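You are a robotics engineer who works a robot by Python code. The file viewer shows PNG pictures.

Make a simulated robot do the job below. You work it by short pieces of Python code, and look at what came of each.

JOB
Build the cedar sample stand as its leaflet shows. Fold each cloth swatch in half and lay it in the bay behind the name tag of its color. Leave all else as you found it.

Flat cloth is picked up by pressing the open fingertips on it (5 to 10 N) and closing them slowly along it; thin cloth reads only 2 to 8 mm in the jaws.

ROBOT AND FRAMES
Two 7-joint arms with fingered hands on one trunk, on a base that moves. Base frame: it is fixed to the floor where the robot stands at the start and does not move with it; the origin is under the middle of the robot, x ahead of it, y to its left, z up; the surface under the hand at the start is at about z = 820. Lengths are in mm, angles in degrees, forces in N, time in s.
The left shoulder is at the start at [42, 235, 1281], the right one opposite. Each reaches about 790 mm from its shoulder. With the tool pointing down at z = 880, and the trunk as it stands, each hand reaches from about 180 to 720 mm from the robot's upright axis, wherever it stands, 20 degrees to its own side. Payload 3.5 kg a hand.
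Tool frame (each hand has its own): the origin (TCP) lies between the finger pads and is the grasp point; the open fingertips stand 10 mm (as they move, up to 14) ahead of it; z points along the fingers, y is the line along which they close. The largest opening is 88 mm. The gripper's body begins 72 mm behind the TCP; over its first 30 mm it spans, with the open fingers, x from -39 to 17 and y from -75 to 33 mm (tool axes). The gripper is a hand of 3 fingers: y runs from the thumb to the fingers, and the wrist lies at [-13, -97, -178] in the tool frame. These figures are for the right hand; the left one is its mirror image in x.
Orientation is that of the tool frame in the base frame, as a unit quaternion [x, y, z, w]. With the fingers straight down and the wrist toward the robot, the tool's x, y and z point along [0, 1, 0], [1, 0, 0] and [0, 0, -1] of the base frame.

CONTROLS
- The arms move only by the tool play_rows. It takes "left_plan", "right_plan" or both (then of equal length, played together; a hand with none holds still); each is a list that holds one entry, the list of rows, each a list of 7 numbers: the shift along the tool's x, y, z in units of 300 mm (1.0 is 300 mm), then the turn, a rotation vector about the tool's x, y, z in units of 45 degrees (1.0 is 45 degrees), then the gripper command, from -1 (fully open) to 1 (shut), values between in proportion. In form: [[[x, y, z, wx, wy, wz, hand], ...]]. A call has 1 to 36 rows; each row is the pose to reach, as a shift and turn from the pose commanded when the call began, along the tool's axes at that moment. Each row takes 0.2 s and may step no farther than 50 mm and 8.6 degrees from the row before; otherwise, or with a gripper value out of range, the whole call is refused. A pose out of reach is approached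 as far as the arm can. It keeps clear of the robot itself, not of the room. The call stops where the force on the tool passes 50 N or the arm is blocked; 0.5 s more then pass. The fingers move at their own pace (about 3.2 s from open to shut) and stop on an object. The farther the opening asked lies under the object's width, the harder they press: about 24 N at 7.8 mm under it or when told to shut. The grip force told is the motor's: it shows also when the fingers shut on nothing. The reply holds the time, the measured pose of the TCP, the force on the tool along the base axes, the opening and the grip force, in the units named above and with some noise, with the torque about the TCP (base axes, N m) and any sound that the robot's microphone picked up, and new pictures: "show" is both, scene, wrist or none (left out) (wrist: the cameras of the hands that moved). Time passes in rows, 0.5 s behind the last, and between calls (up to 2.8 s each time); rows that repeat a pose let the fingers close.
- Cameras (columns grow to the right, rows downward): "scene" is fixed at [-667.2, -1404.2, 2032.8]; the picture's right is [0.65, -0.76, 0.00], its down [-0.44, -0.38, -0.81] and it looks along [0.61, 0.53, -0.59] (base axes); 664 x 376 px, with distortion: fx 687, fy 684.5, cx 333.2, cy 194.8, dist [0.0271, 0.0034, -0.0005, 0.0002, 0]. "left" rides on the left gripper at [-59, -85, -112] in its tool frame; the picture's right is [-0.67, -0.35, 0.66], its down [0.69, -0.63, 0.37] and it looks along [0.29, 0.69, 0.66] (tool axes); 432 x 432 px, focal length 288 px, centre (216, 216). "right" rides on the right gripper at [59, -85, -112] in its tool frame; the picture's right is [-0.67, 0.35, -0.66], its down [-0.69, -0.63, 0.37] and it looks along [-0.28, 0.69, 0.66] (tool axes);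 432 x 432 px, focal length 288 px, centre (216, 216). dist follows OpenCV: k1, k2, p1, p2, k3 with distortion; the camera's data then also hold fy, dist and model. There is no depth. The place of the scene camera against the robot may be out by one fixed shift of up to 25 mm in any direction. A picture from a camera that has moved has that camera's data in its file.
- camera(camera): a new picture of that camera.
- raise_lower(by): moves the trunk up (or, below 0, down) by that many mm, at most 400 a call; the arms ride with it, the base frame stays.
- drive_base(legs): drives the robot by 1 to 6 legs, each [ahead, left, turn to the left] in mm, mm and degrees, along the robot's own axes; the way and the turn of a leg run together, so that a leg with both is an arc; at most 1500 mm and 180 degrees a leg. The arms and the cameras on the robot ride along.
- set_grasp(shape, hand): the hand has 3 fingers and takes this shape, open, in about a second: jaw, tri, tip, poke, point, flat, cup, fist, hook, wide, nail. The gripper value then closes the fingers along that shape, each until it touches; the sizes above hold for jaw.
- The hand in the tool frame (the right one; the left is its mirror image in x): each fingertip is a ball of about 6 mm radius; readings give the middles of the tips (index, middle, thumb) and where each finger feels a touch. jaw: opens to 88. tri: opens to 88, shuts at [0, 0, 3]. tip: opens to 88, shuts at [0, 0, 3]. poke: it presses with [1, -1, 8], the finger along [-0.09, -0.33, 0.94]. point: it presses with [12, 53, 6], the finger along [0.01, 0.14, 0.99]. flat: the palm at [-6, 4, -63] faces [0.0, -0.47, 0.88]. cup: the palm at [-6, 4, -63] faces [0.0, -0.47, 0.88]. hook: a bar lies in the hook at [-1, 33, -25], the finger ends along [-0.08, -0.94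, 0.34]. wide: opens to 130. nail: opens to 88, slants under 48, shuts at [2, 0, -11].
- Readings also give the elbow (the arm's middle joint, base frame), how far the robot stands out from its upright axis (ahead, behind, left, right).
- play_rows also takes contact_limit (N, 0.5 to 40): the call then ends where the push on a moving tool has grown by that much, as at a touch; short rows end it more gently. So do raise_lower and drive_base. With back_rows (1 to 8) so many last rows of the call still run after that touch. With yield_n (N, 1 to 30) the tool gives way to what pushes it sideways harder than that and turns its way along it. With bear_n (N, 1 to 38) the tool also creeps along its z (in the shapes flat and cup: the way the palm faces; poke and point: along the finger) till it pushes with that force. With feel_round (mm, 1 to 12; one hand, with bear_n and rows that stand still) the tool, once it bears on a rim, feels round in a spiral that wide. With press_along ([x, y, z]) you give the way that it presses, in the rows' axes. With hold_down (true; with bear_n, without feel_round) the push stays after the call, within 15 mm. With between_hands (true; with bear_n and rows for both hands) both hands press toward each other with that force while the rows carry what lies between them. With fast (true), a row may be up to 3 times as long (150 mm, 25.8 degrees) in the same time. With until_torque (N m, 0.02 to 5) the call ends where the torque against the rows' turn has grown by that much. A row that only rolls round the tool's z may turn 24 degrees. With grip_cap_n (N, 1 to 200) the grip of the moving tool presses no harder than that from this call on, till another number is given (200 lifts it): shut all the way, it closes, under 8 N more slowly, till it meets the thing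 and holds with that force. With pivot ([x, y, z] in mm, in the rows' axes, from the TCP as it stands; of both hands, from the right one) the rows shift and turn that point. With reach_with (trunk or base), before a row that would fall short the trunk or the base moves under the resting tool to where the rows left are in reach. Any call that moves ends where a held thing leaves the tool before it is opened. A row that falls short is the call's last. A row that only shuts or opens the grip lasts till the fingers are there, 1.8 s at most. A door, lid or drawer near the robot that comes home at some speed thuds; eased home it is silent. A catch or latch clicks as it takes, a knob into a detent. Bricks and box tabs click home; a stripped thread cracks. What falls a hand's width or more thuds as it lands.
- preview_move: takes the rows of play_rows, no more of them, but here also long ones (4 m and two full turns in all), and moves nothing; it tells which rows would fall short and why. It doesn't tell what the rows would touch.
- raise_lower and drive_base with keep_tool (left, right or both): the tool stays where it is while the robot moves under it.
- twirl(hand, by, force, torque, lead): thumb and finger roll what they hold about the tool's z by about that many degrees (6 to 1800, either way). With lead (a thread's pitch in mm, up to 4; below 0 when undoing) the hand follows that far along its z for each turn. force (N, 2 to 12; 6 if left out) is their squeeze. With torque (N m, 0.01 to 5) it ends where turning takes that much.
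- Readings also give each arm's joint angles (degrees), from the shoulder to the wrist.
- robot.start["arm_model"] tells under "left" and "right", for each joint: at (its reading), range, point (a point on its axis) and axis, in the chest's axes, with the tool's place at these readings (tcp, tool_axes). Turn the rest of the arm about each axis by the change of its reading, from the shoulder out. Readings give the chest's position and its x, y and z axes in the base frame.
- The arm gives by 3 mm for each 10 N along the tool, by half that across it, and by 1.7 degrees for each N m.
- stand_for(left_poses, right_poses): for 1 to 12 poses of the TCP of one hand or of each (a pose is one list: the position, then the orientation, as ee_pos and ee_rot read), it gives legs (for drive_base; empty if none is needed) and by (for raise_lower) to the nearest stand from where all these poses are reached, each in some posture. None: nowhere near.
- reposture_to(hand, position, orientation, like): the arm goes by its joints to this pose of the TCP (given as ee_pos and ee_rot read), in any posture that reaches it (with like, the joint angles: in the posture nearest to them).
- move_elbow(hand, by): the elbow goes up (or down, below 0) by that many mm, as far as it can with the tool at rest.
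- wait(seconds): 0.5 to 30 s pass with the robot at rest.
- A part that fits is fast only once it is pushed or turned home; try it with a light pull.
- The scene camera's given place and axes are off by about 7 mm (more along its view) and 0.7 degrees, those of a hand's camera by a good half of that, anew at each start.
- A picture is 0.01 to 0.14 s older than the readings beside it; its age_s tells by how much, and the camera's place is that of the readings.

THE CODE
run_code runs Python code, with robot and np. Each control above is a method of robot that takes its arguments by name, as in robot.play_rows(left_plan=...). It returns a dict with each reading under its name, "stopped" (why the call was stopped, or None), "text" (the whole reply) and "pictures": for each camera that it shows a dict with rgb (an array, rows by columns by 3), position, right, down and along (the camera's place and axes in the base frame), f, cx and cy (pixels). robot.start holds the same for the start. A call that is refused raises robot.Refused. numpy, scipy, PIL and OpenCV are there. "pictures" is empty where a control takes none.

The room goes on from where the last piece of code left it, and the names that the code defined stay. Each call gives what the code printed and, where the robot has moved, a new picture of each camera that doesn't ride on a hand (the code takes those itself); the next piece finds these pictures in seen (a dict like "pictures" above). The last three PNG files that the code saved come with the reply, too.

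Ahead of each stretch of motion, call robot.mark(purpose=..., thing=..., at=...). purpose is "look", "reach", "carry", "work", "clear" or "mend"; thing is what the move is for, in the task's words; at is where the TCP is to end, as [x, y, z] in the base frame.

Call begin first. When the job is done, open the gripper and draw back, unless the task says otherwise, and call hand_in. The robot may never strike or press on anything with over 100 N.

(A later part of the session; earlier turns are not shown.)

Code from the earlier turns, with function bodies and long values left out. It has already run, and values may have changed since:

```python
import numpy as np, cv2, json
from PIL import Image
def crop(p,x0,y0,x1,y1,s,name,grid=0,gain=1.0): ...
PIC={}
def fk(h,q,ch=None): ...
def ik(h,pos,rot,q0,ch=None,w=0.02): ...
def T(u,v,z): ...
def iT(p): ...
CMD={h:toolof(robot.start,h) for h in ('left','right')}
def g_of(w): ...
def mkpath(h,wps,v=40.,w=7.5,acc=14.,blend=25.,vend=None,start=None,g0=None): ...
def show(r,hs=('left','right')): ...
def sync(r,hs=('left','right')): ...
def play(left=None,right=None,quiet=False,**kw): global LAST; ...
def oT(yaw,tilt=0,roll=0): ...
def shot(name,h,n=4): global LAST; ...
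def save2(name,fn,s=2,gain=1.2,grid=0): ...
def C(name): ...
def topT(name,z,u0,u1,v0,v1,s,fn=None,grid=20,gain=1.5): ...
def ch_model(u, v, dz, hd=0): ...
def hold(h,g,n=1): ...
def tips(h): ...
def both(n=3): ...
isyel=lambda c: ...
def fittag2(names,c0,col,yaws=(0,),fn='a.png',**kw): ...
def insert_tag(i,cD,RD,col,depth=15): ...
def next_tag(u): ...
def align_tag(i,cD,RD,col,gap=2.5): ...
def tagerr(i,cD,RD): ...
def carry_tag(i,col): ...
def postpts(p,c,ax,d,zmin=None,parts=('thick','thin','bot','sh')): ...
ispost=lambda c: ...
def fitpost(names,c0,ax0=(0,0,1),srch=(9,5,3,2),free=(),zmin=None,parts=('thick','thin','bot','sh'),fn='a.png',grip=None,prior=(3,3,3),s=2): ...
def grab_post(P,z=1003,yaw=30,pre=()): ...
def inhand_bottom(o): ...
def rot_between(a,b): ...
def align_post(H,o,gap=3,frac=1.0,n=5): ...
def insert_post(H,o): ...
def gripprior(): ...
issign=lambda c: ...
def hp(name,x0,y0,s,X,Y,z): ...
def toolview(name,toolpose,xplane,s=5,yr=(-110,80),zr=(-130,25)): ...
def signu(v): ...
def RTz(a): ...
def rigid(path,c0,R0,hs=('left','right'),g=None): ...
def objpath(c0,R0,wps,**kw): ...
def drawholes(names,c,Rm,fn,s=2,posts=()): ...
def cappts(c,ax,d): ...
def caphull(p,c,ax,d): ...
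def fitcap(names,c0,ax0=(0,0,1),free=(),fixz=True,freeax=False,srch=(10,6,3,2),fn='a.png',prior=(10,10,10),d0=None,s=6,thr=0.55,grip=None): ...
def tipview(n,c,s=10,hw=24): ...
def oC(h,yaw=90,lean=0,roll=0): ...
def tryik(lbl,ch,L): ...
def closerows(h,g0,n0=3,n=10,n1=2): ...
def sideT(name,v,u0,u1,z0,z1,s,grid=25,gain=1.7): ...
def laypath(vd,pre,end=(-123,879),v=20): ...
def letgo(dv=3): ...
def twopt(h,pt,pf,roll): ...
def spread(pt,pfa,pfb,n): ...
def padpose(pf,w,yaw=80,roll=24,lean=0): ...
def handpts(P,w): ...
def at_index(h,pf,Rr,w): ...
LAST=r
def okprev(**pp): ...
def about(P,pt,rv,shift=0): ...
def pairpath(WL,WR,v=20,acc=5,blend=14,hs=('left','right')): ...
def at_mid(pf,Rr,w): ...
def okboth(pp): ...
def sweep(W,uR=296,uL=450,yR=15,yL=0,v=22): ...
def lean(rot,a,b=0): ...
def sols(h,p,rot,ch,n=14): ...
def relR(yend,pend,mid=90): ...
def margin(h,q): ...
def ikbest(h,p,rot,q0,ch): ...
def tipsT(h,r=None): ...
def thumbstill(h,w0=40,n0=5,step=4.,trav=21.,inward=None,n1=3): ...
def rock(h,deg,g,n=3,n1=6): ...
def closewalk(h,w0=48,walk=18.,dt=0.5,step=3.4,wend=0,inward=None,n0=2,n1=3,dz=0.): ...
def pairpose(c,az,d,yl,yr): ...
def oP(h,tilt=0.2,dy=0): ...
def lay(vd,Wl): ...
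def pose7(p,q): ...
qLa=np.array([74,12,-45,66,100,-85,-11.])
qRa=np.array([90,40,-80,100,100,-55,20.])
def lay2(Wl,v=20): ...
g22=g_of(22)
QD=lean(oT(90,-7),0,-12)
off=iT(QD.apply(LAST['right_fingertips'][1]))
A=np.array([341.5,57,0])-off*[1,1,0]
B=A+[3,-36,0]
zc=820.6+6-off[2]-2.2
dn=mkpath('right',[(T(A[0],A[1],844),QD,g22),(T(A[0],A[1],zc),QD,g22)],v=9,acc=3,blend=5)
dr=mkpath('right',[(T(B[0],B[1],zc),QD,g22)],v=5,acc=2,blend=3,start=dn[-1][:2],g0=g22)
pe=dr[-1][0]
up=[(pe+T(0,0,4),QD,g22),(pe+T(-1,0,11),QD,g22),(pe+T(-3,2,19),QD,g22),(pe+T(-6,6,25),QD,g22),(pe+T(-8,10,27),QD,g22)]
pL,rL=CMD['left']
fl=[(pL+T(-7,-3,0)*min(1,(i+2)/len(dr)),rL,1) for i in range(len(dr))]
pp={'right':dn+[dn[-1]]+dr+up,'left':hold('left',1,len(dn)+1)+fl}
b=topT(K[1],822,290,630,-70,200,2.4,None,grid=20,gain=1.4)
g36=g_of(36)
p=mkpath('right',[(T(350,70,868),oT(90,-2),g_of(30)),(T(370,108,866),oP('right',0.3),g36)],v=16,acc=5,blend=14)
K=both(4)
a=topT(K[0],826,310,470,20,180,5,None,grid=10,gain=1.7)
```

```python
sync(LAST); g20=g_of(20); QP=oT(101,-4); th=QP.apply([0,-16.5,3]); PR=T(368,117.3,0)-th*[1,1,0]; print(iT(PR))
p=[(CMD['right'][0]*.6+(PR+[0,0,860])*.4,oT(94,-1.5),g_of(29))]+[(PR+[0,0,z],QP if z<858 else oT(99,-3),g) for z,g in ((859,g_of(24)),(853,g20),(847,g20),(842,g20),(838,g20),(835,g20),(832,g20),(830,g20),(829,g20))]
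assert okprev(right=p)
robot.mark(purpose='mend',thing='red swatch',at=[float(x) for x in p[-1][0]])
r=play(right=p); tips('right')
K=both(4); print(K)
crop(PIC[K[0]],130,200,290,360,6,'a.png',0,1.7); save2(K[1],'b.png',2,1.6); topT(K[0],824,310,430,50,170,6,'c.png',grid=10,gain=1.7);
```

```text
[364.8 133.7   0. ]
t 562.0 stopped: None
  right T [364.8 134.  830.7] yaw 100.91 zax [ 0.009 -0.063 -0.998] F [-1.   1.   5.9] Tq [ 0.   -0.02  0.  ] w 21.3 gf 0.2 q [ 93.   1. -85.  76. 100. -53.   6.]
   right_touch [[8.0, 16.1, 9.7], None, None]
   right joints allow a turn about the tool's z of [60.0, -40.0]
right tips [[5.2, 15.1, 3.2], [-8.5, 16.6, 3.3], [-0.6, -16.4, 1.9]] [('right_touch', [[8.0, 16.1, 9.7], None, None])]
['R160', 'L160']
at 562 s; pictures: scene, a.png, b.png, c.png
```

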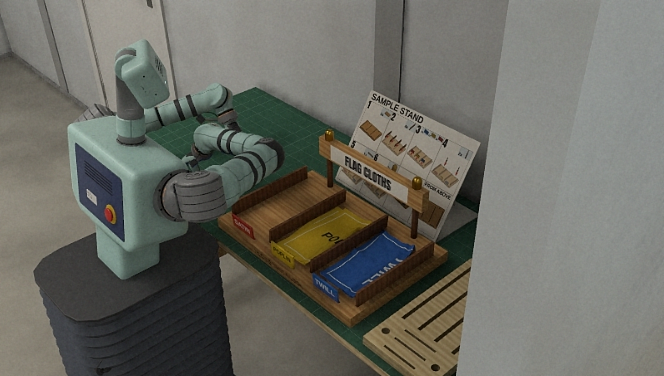

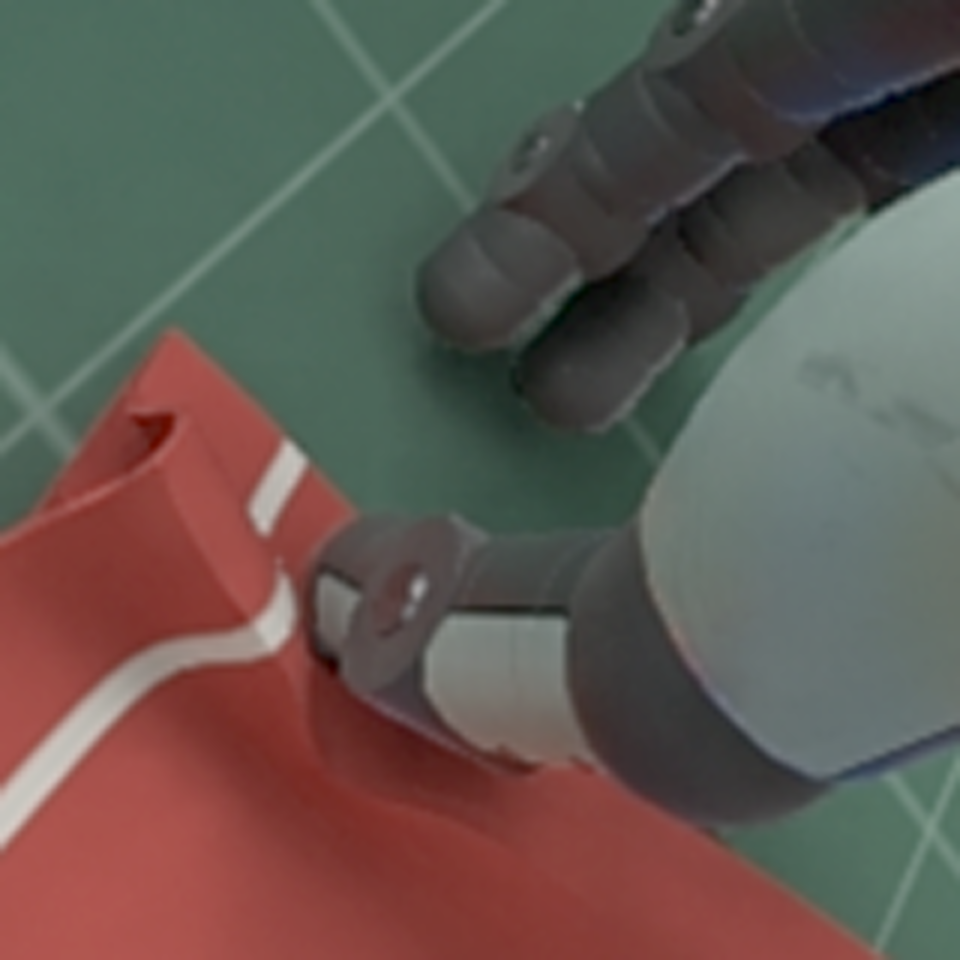

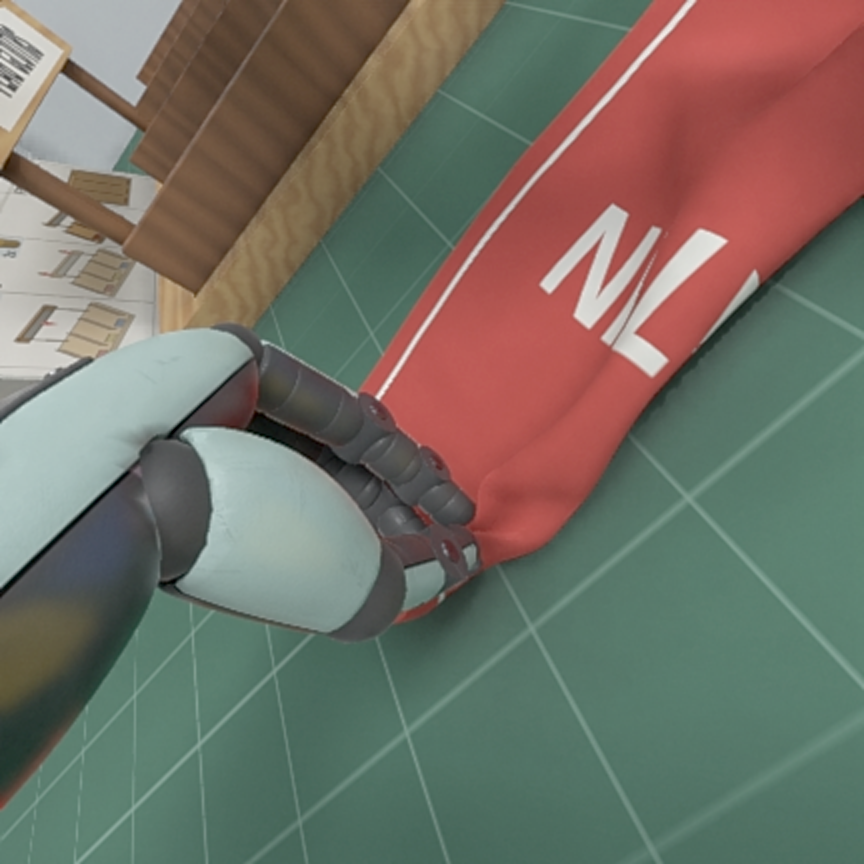

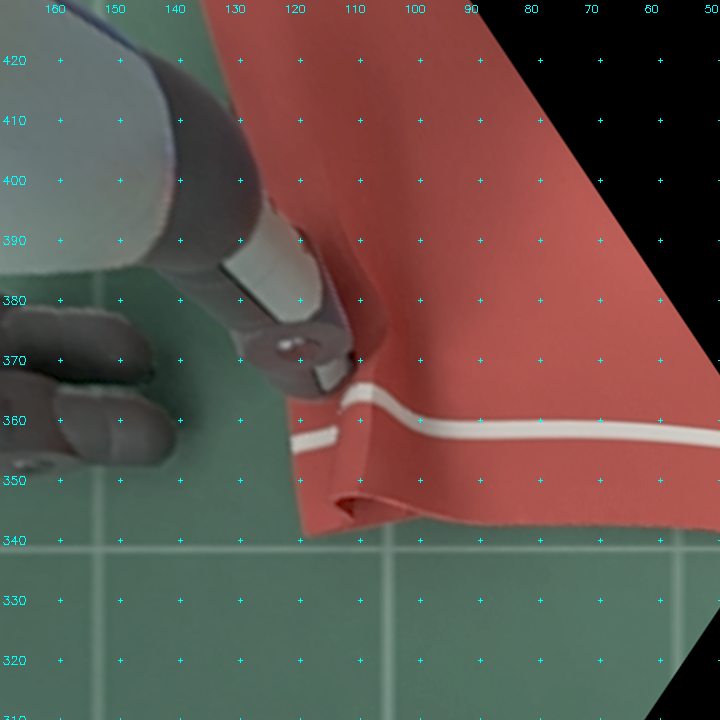

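```python
p0,r0=CMD['right']; g24=g_of(24); QP=oT(101,0.3); pad=QP.apply([-2,18,3]); PR=T(369,122.5,0)-pad*[1,1,0]; print(iT(PR))
z0=p0[2]; P0=p0*[1,1,0]
p=[(P0+[0,0,834],r0,g20),(P0+[0,0,842],r0,g20),(P0*.9+PR*.1+[0,0,850],oT(101,-3),g24),(P0*.6+PR*.4+[0,0,854],oT(101,-2),g24),(P0*.25+PR*.75+[0,0,854],oT(101,-1),g24),(PR+[0,0,849],QP,g24),(PR+[0,0,843],QP,g24),(PR+[0,0,838],QP,g24),(PR+[0,0,834],QP,g24),(PR+[0,0,831],QP,g24),(PR+[0,0,829.3],QP,g24)]
assert okprev(right=p)
robot.mark(purpose='mend',thing='red swatch',at=[float(x) for x in p[-1][0]])
r=play(right=p); tips('right')
K=both(4); print(K)
crop(PIC[K[0]],130,200,290,360,6,'a.png',0,1.7); topT(K[0],824,310,430,50,170,6,'c.png',grid=10,gain=1.7);
```

```text
[370.5 104.4   0. ]
t 564.9 stopped: None
  right T [370.5 104.3 830.7] yaw 100.90 zax [-0.001  0.004 -1.   ] F [ 0.4 -1.3  3.8] Tq [ 0.18  0.06 -0.13] w 25.4 gf 0.2 q [ 90.   8. -85.  85.  95. -48.   6.]
   right joints allow a turn about the tool's z of [100.0, -60.0]
right tips [[5.1, 17.8, 2.6], [-9.6, 17.5, 3.2], [0.1, -17.8, 1.9]] []
['R161', 'L161']
at 566 s; pictures: scene, a.png, c.png
```

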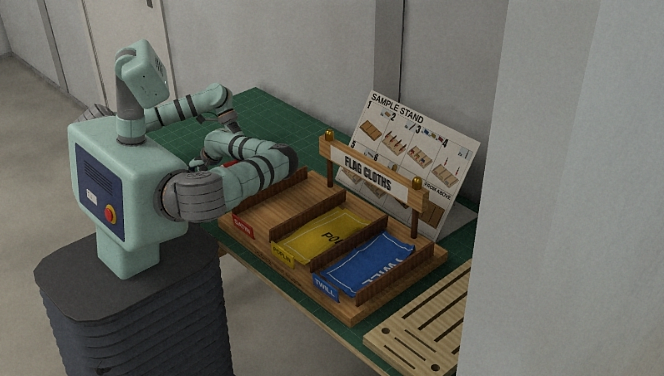

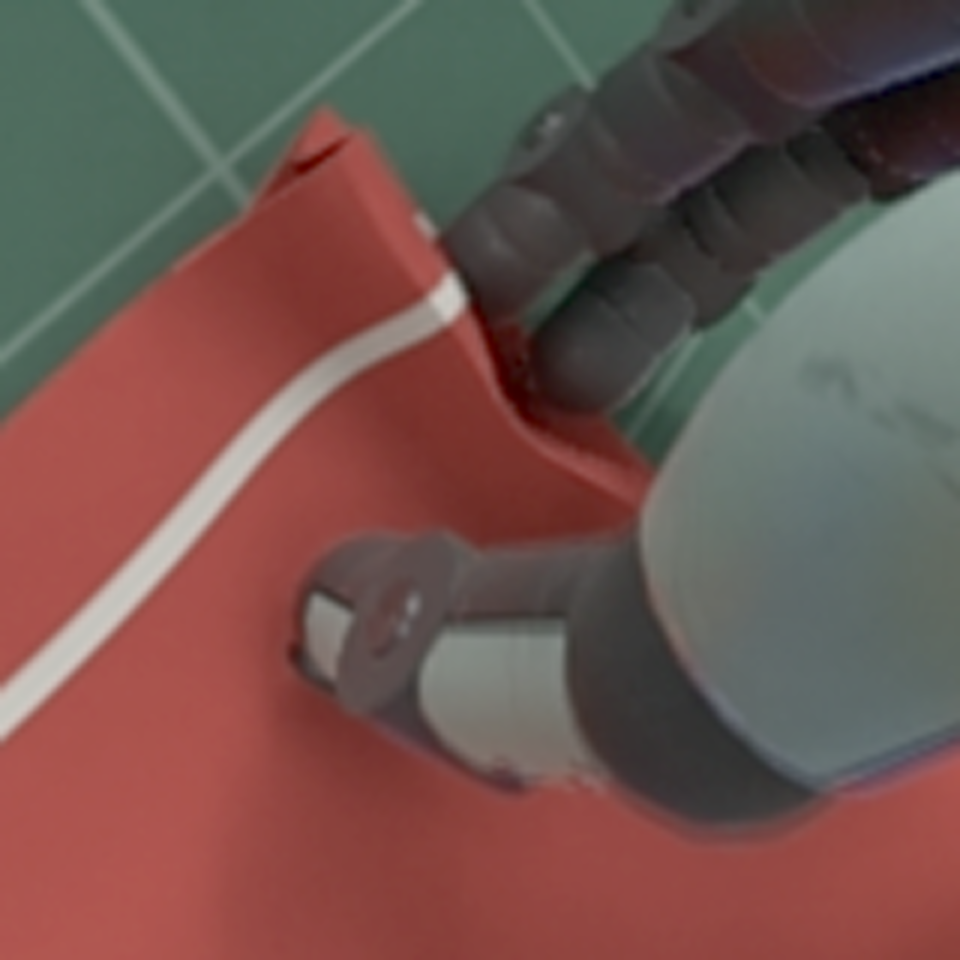

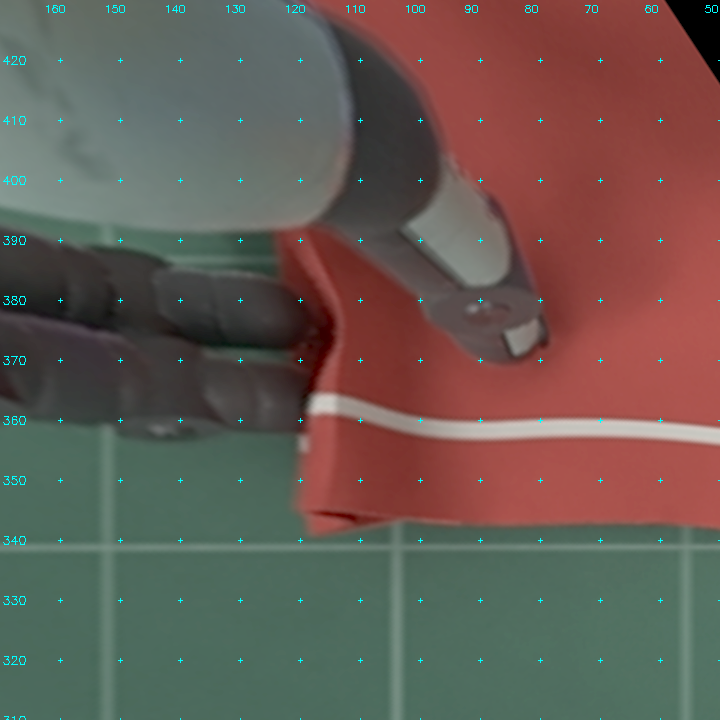

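```python
p0,r0=CMD['right']; pre=[(p0-[0,0,1.0],r0,g24),(p0-[0,0,1.9],r0,g24)]
keep=CMD['right']; CMD['right']=(pre[-1][0],r0); p=pre+closewalk('right',w0=24,dt=0.0,walk=13,n0=2); CMD['right']=keep
robot.mark(purpose='mend',thing='red swatch',at=[float(x) for x in p[-1][0]])
r=play(right=p,grip_cap_n=14); tips('right')
K=both(4); print(K)
crop(PIC[K[0]],110,190,290,370,5,'a.png',0,1.7); topT(K[0],824,310,430,30,150,6,'c.png',grid=10,gain=1.7); save2(K[1],'b.png',2,1.6)
```

```text
t 568.7 stopped: None
  right T [371.7  93.3 830. ] yaw 100.90 zax [-0.005  0.018 -1.   ] F [-2.8  2.7  8.2] Tq [ 0.03  0.   -0.02] w 9.2 gf 14.4 q [ 89.  11. -85.  88.  94. -47.   6.]
   left_mean force [-0.21, 2.38, 0.24]
   right_mean force [-2.18, 3.56, 7.9]
   right joints allow a turn about the tool's z of [110.0, -60.0]
right tips [[5.3, 9.2, 1.6], [-8.8, 7.8, 1.8], [1.1, -2.4, 0.0]] []
['R162', 'L162']
at 569 s; pictures: scene, a.png, c.png, b.png
```

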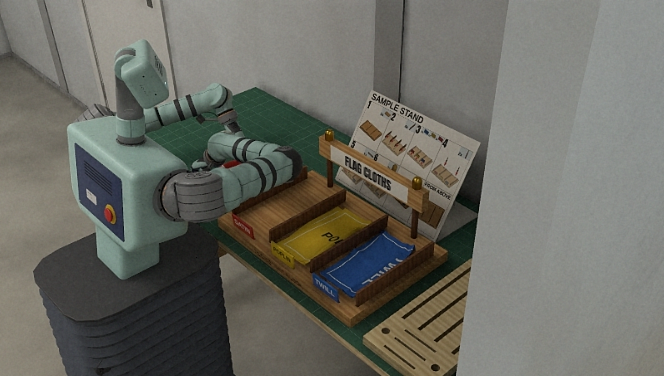

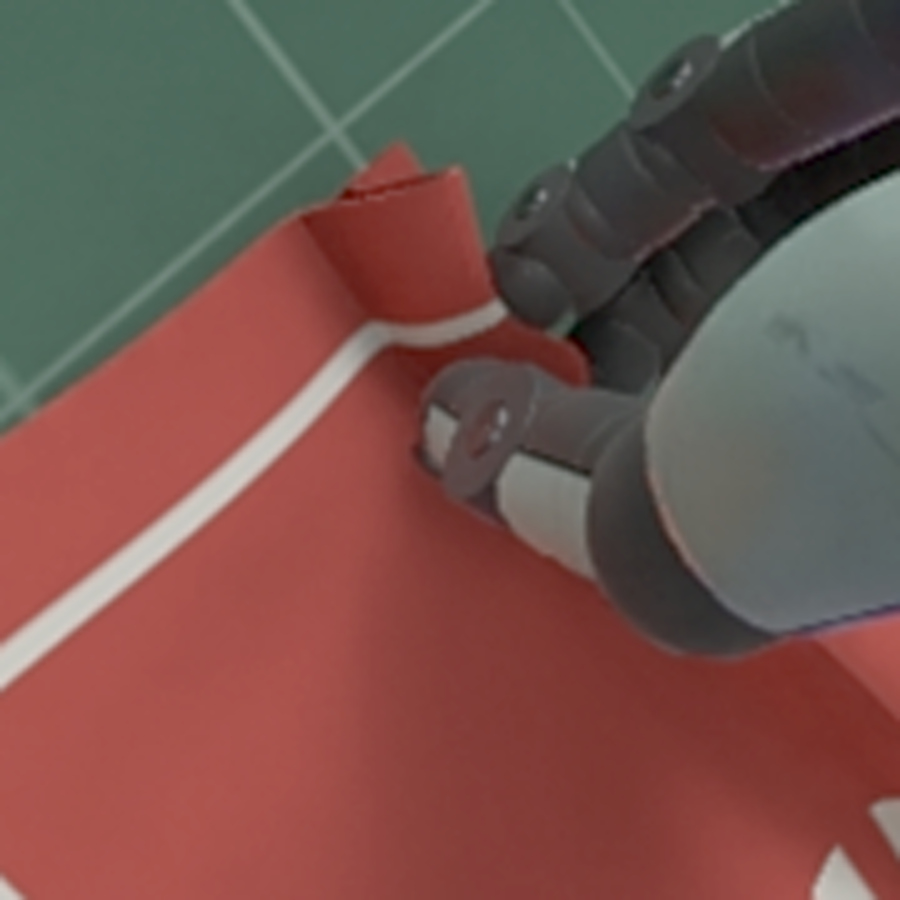

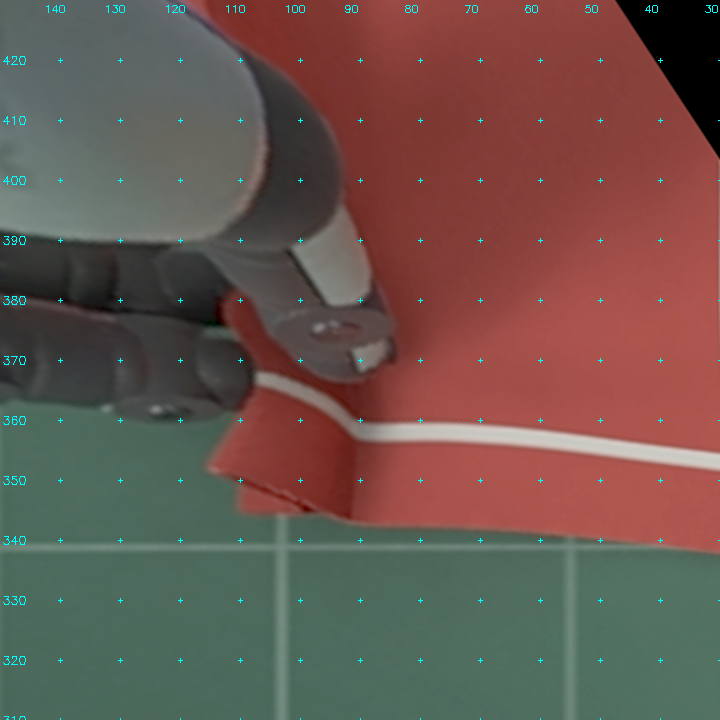

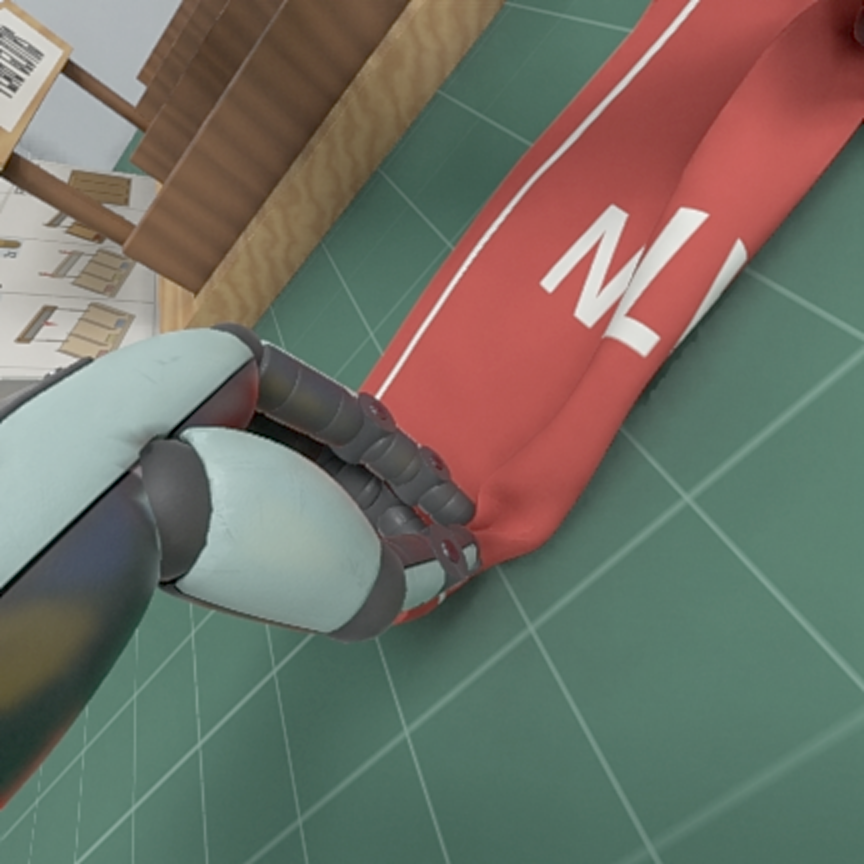

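```python
sync(LAST); pR,rR=CMD['right']; pL,rL=CMD['left']
pp=pairpath([(pL+T(2,0,6),rL),(pL+T(7,-6,28),rL)],[(pR+T(0,0,14),oT(101,0.3)),(pR+T(-1,2,40),oT(100,0.3))],v=8,acc=2,blend=5); print(len(pp['left']))
assert okboth(pp)
robot.mark(purpose='mend',thing='red swatch',at=[float(x) for x in pp['right'][-1][0]])
r=play(**pp); tips('right'); tips('left')
K=both(4); print(K)
save2(K[0],'a.png',2,1.6); topT(K[0],822,310,470,0,160,5,'c.png',grid=10,gain=1.7); save2(K[1],'b.png',2,1.6)
```

```text
9
t 571.5 stopped: None
  left T [547.5 131.8 868.3] yaw -90.21 zax [ 0.  0. -1.] F [ 0.8  1.7 -1.2] Tq [-0.22  0.21 -0.27] w 7.8 gf 14.1 q [  47.   52.  -24.   86.  126. -104.  -29.]
  right T [371.8  93.7 867.2] yaw 100.22 zax [ 0.003 -0.008 -1.   ] F [ 0.1 -2.5 -1.4] Tq [ 0.36  0.19 -0.05] w 7.3 gf 14.4 q [ 94.  12. -83.  90.  98. -51.  10.]
   left joints allow a turn about the tool's z of [70.0, -140.0]
   right joints allow a turn about the tool's z of [90.0, -70.0]
right tips [[5.5, 9.2, 3.3], [-9.1, 6.1, 1.2], [1.8, -2.7, 0.2]] []
left tips [[-5.5, 9.4, 2.8], [9.5, 9.2, 0.3], [-1.9, -2.4, -0.3]] []
['R163', 'L163']
at 572 s; pictures: scene, a.png, c.png, b.png
```

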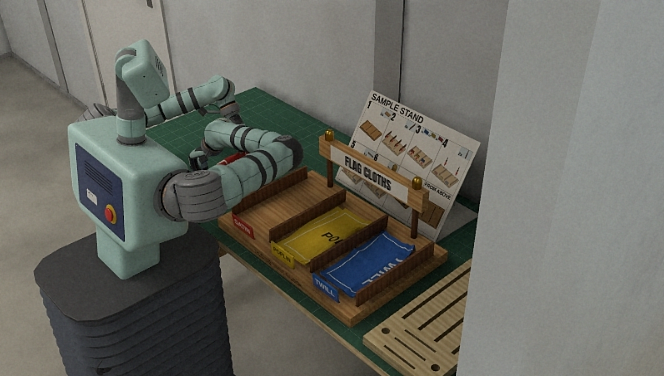

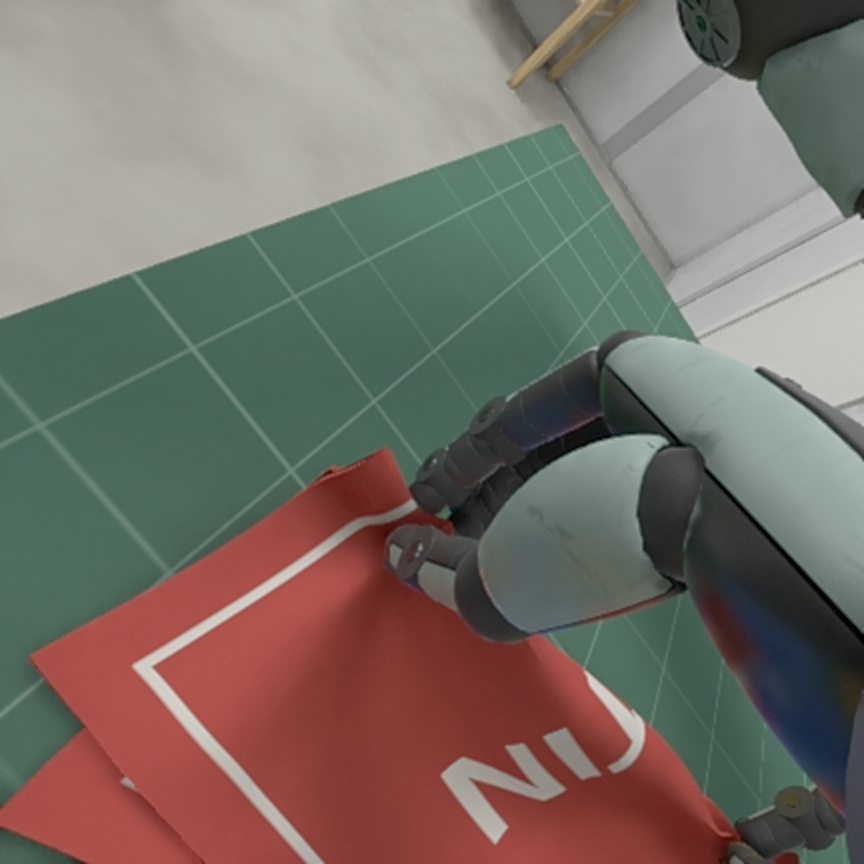

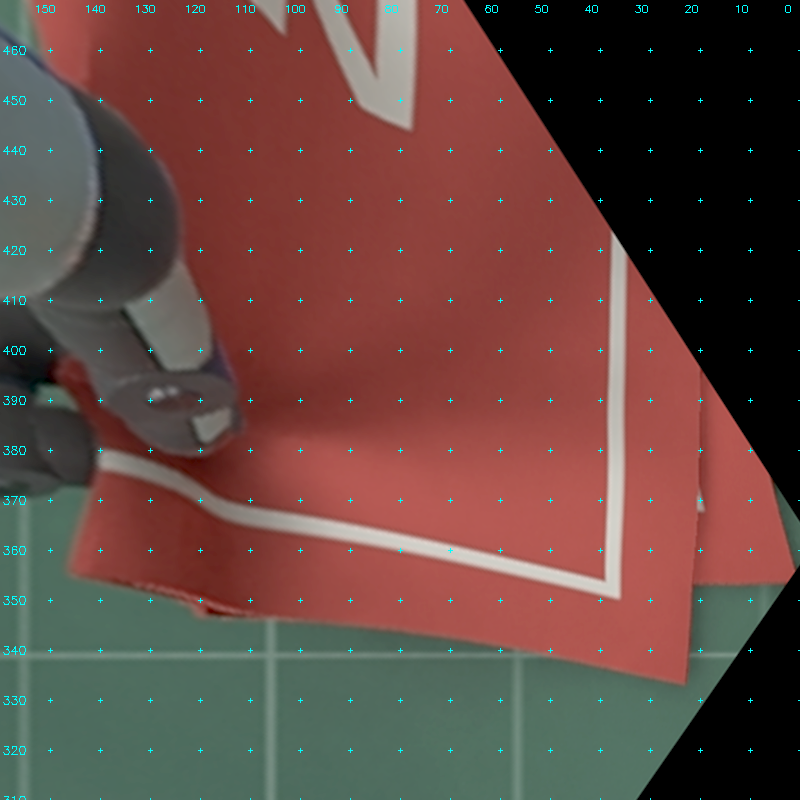

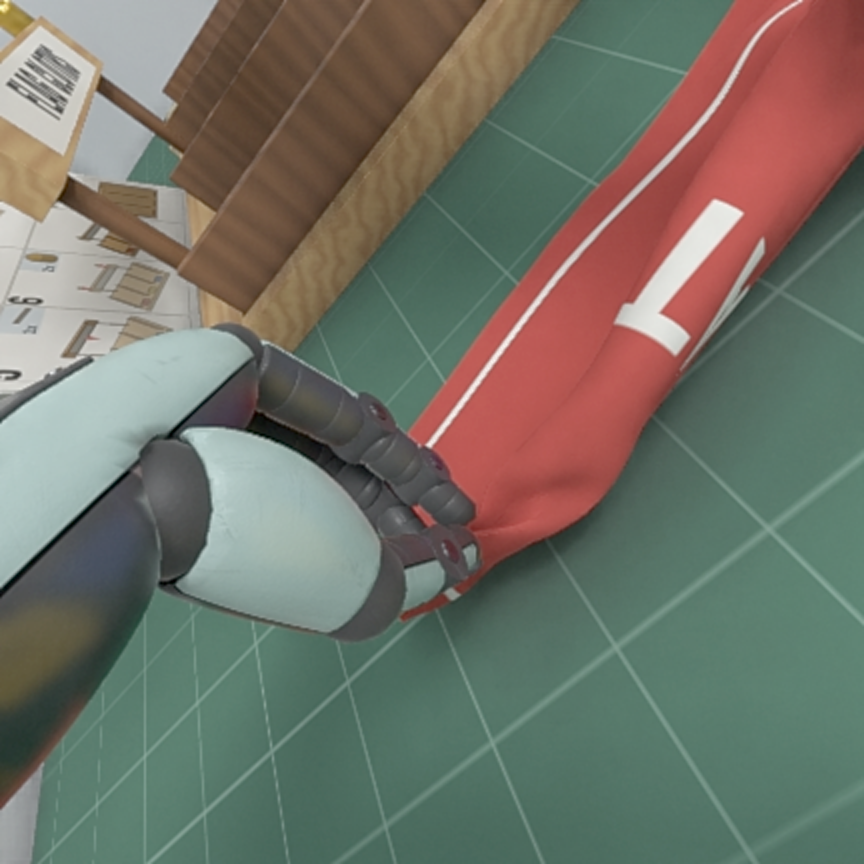

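```python
sync(LAST)
def layrev(Wl,v=20,uL=557,uR=369,blend=16):
    WL=[(T(uL,a-dl,z),lean(oC('left'),ll)) for a,z,dl,ll,lr in Wl]; WR=[(T(uR,a,z),lean(oC('right'),lr)) for a,z,dl,ll,lr in Wl]
    return pairpath(WL,WR,v=v,acc=5,blend=blend)
W1=[(85,960,-15,0,0),(20,1030,0,0,0),(-200,1034,0,0,0),(-330,1030,0,0,0)]
W2=[(-320,1004,0,0,0),(-287,996,0,0,0),(-245,986,2,0,3),(-202,955,5,3,9),(-168,915,9,6,16),(-146,877,12,8,20)]
pp=layrev(W1,v=24); print(len(pp['left']),okboth(pp))
pp=layrev(W1+W2,v=32); print(len(pp['left']),okboth(pp))
for bv in (-109,-200):
    ch=ch_model(32,bv,-130); print(bv)
    for h,p,rr in (('right',T(369,-330,1030),oC('right')),('right',T(369,-146,877),lean(oC('right'),20)),('right',T(340,-255,862),oC('right')),('left',T(557,-330,1030),oC('left')),('left',T(557,-158,877),lean(oC('left'),8))):
        q,e=ik(h,p,rr,qLa if h=='left' else qRa,ch); pts=fk(h,q,ch)[2]
        print('  ',h,np.round(iT(p)),np.round(q),round(e,1),'m',round(margin(h,q)),'elb',np.round(iT(pts[3])),'wr',np.round(iT(pts[5])))
```

```text
27 True
31 True
-109
   right [ 369. -330. 1030.] [ 89. 104. -72. 133. 153. -67. -32.] 0.0 m 11 elb [ 174. -624. 1231.] wr [ 382. -427. 1208.]
   right [ 369. -146.  877.] [ 61.  65. -71. 130.  97. -30. -18.] 0.0 m 14 elb [ 302. -568. 1068.] wr [ 382. -298. 1011.]
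   right [ 340. -255.  862.] [ 71.  81. -83. 139.  97. -41. -12.] 0.0 m 5 elb [ 263. -605. 1144.] wr [ 353. -352. 1040.]
   left [ 557. -330. 1030.] [106.  -7. -38.  27. 108. -89. -14.] 0.0 m 16 elb [ 370.  -33. 1156.] wr [ 569. -233. 1208.]
   left [ 557. -158.  877.] [ 74.  19. -48.  71. 103. -92.  -6.] 0.0 m 42 elb [ 392.  135. 1024.] wr [ 570.  -87. 1067.]
-200
   right [ 369. -330. 1030.] [ 88.  85. -62. 135. 136. -64.  -7.] 0.0 m 9 elb [ 262. -688. 1206.] wr [ 382. -427. 1208.]
   right [ 369. -146.  877.] [ 67.  46. -73. 124.  76. -36.   9.] 0.0 m 20 elb [ 354. -583. 1034.] wr [ 382. -298. 1011.]
   right [ 340. -255.  862.] [ 75.  61. -81. 136.  82. -49.  16.] 0.0 m 8 elb [ 337. -632. 1101.] wr [ 353. -352. 1040.]
   left [ 557. -330. 1030.] [ 92.  12. -42.  61. 113. -96.   0.] 0.0 m 35 elb [ 409.  -16. 1111.] wr [ 570. -233. 1208.]
   left [ 557. -158.  877.] [ 68.  32. -45.  82. 109. -95.  -9.] 0.0 m 55 elb [ 376.  120. 1017.] wr [ 570.  -87. 1067.]
at 572 s; pictures: scene
```

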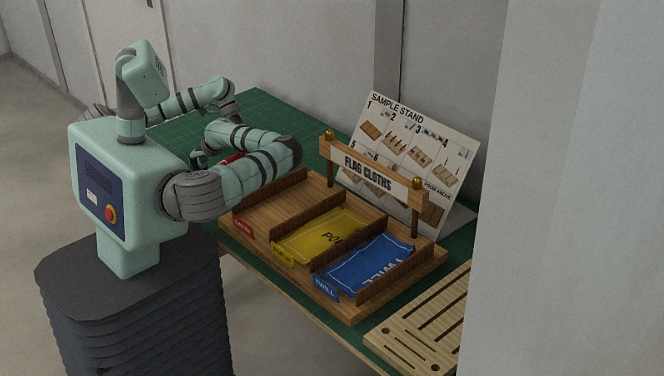

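```python
show(LAST)
k=both(3); print(k)
shot('S200','scene',4)
save2(k[0],'a.png',2,1.3); save2(k[1],'b.png',2,1.3); save2('S200','c.png',2,1.1)
```

```text
t 571.5 stopped: None
  left T [547.5 131.8 868.3] yaw -90.21 zax [ 0.  0. -1.] F [ 0.8  1.7 -1.2] Tq [-0.22  0.21 -0.27] w 7.8 gf 14.1 q [  47.   52.  -24.   86.  126. -104.  -29.]
  right T [371.8  93.7 867.2] yaw 100.22 zax [ 0.003 -0.008 -1.   ] F [ 0.1 -2.5 -1.4] Tq [ 0.36  0.19 -0.05] w 7.3 gf 14.4 q [ 94.  12. -83.  90.  98. -51.  10.]
   left joints allow a turn about the tool's z of [70.0, -140.0]
   right joints allow a turn about the tool's z of [90.0, -70.0]
['R164', 'L164']
at 572 s; pictures: a.png, b.png, c.png
```

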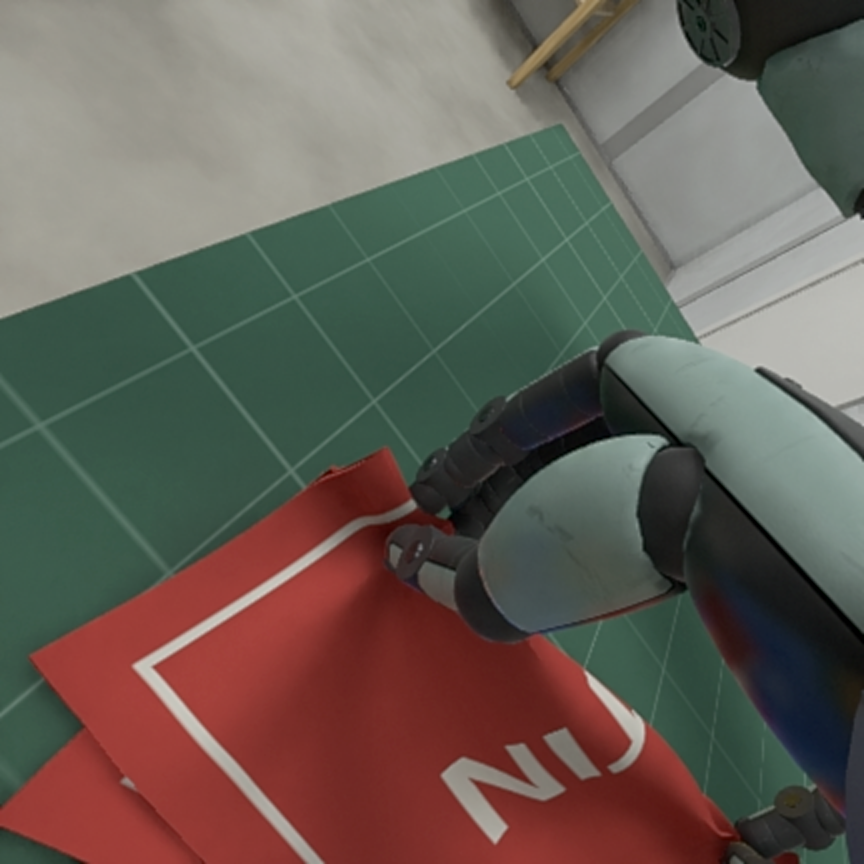

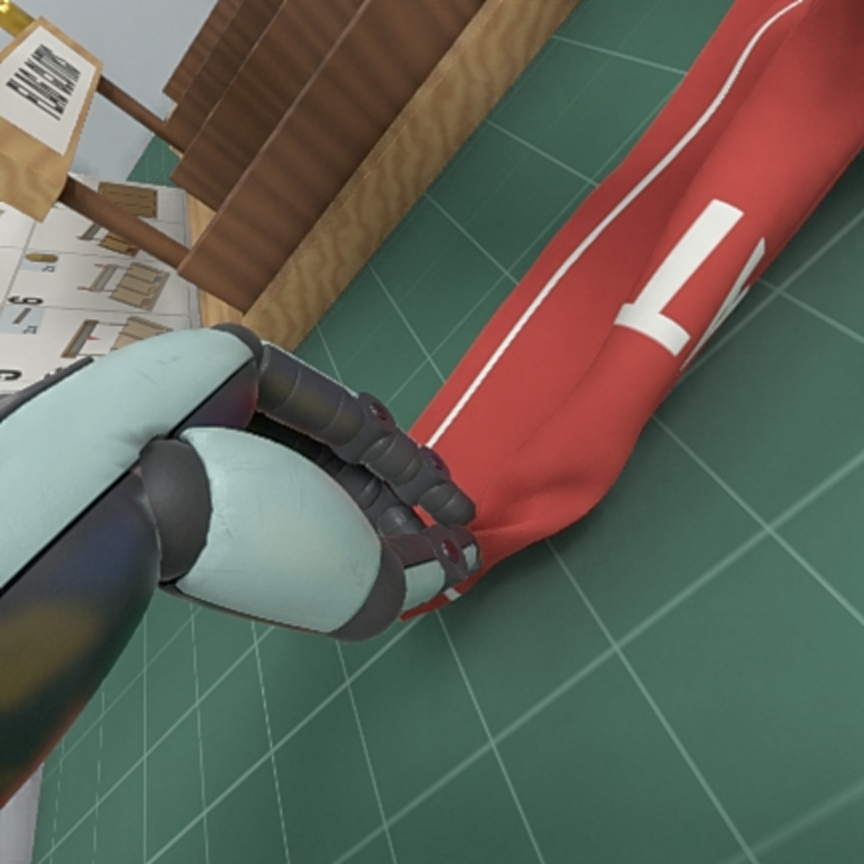

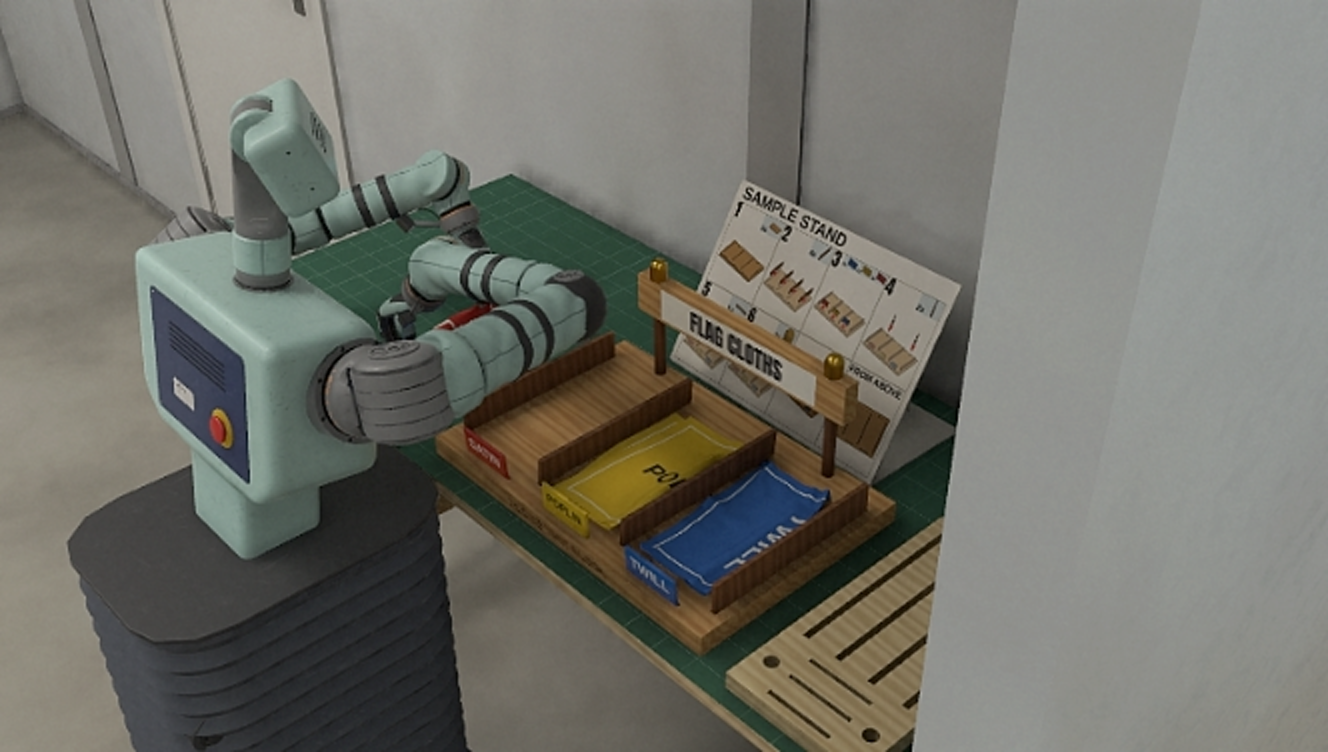

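```python
W1=[(85,960,-15,0,0),(20,1030,0,0,0),(-200,1034,0,0,0),(-330,1030,0,0,0)]
pp=layrev(W1,v=24)
print(len(pp['left']))
for a,b in zip(pp['left'][::3],pp['right'][::3]): print(np.round(iT(a[0])),np.round(iT(b[0])),round(np.linalg.norm(a[0]-b[0])))
ok=okboth(pp); print(ok)
if ok:
    robot.mark(purpose='carry',thing='red cloth swatch',at=[float(x) for x in pp['right'][-1][0]])
    r=play(**pp)
    k=both(3); print(k)
    shot('S201','scene',4)
    save2(k[0],'a.png',2,1.3); save2(k[1],'b.png',2,1.3); crop(PIC['S201'],180,60,480,330,4,'c.png',0,1.2)
```

```text
27
[548. 130. 873.] [372.  93. 872.] 180
[552. 116. 915.] [370.  89. 915.] 184
[557.  82. 976.] [369.  70. 976.] 188
[ 557.   28. 1023.] [ 369.   26. 1023.] 188
[ 557.  -41. 1031.] [ 369.  -41. 1031.] 188
[ 557. -113. 1032.] [ 369. -113. 1032.] 188
[ 557. -185. 1034.] [ 369. -185. 1034.] 188
[ 557. -257. 1032.] [ 369. -257. 1032.] 188
[ 557. -315. 1030.] [ 369. -315. 1030.] 188
True
t 577.5 stopped: None
  left T [ 559.5 -332.7 1029. ] yaw -89.87 zax [-0.002  0.002 -1.   ] F [-2.9  1.2  0.6] Tq [0.05 0.03 0.  ] w 7.8 gf 13.5 q [106.  -5. -41.  31. 110. -89. -12.]
  right T [ 367.2 -332.5 1028.1] yaw 89.79 zax [-0.002  0.004 -1.   ] F [-0.4 -2.1  0. ] Tq [ 0.1  -0.29 -0.22] w 6.5 gf 13.6 q [ 79. 104. -59. 134. 153. -68. -30.]
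   left joints allow a turn about the tool's z of [0.0, -70.0]
   right joints allow a turn about the tool's z of [30.0, -20.0]
['R165', 'L165']
at 580 s; pictures: scene, a.png, b.png, c.png
```

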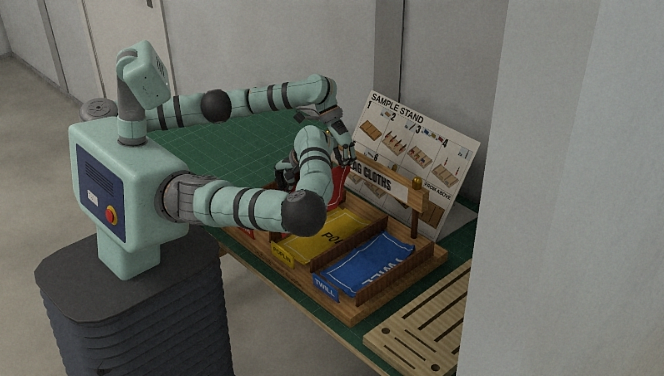

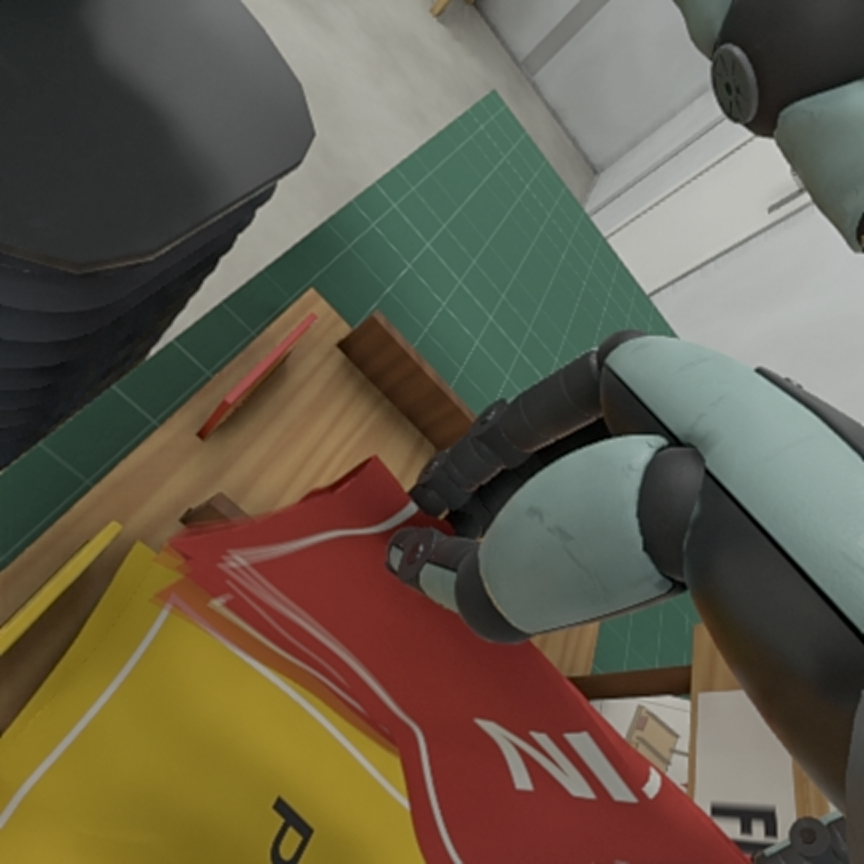

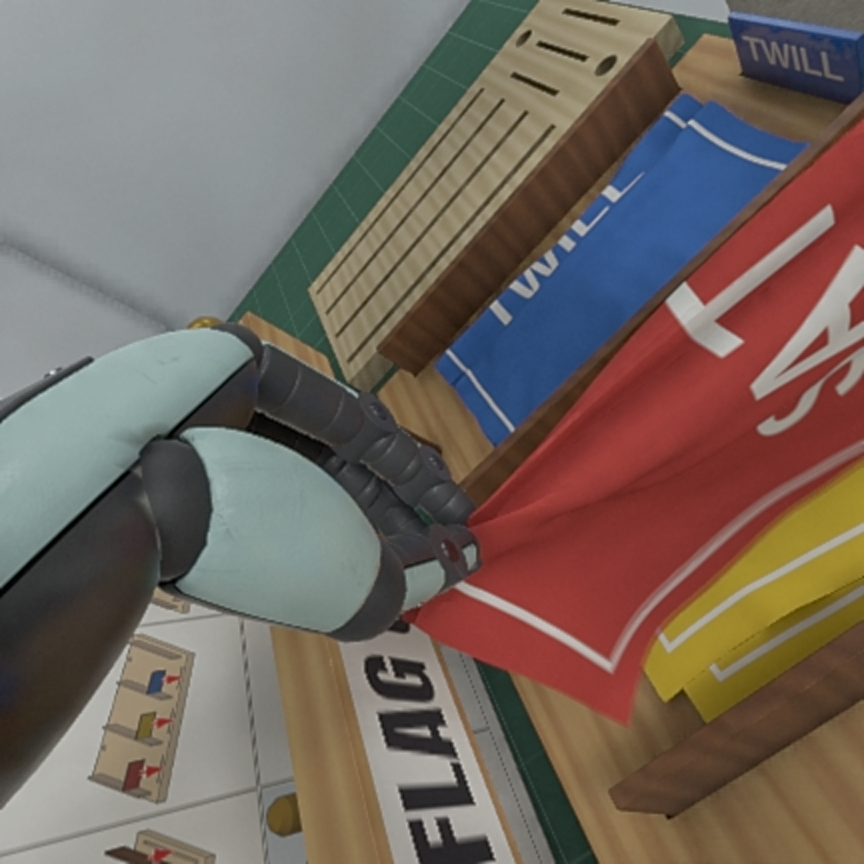

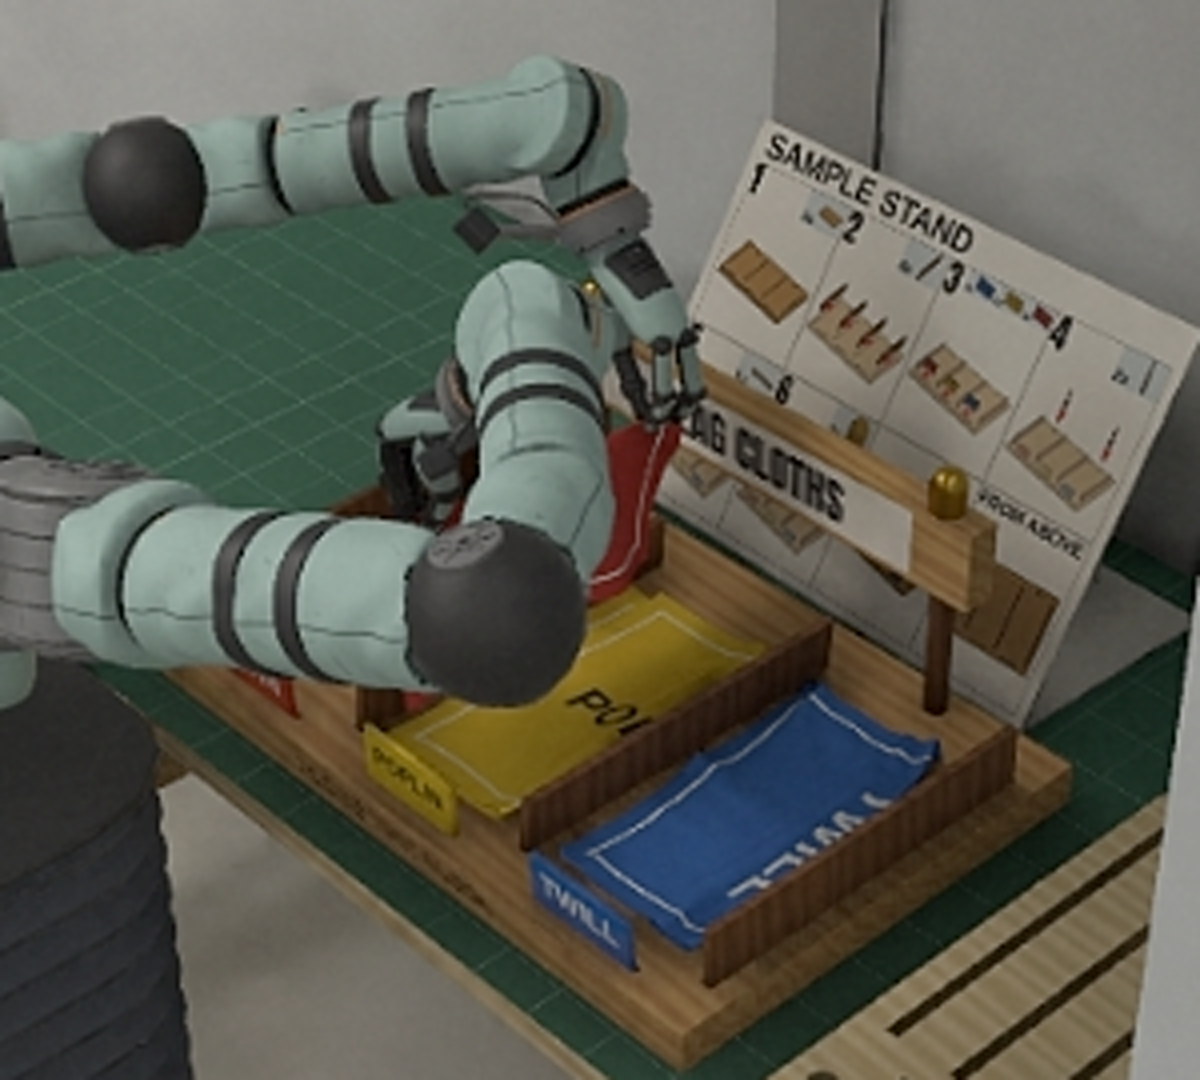

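```python
k=both(2); print(k)
save2(k[0],'a.png',2,1.3); save2(k[1],'b.png',2,1.3)
a=sideT(k[0],-333,280,640,860,1060,2.5); b=sideT(k[1],-333,280,640,860,1060,2.5)
Image.fromarray(np.vstack([a,b])).save('c.png')
```

```text
['R166', 'L166']
at 580 s; pictures: a.png, b.png, c.png
```

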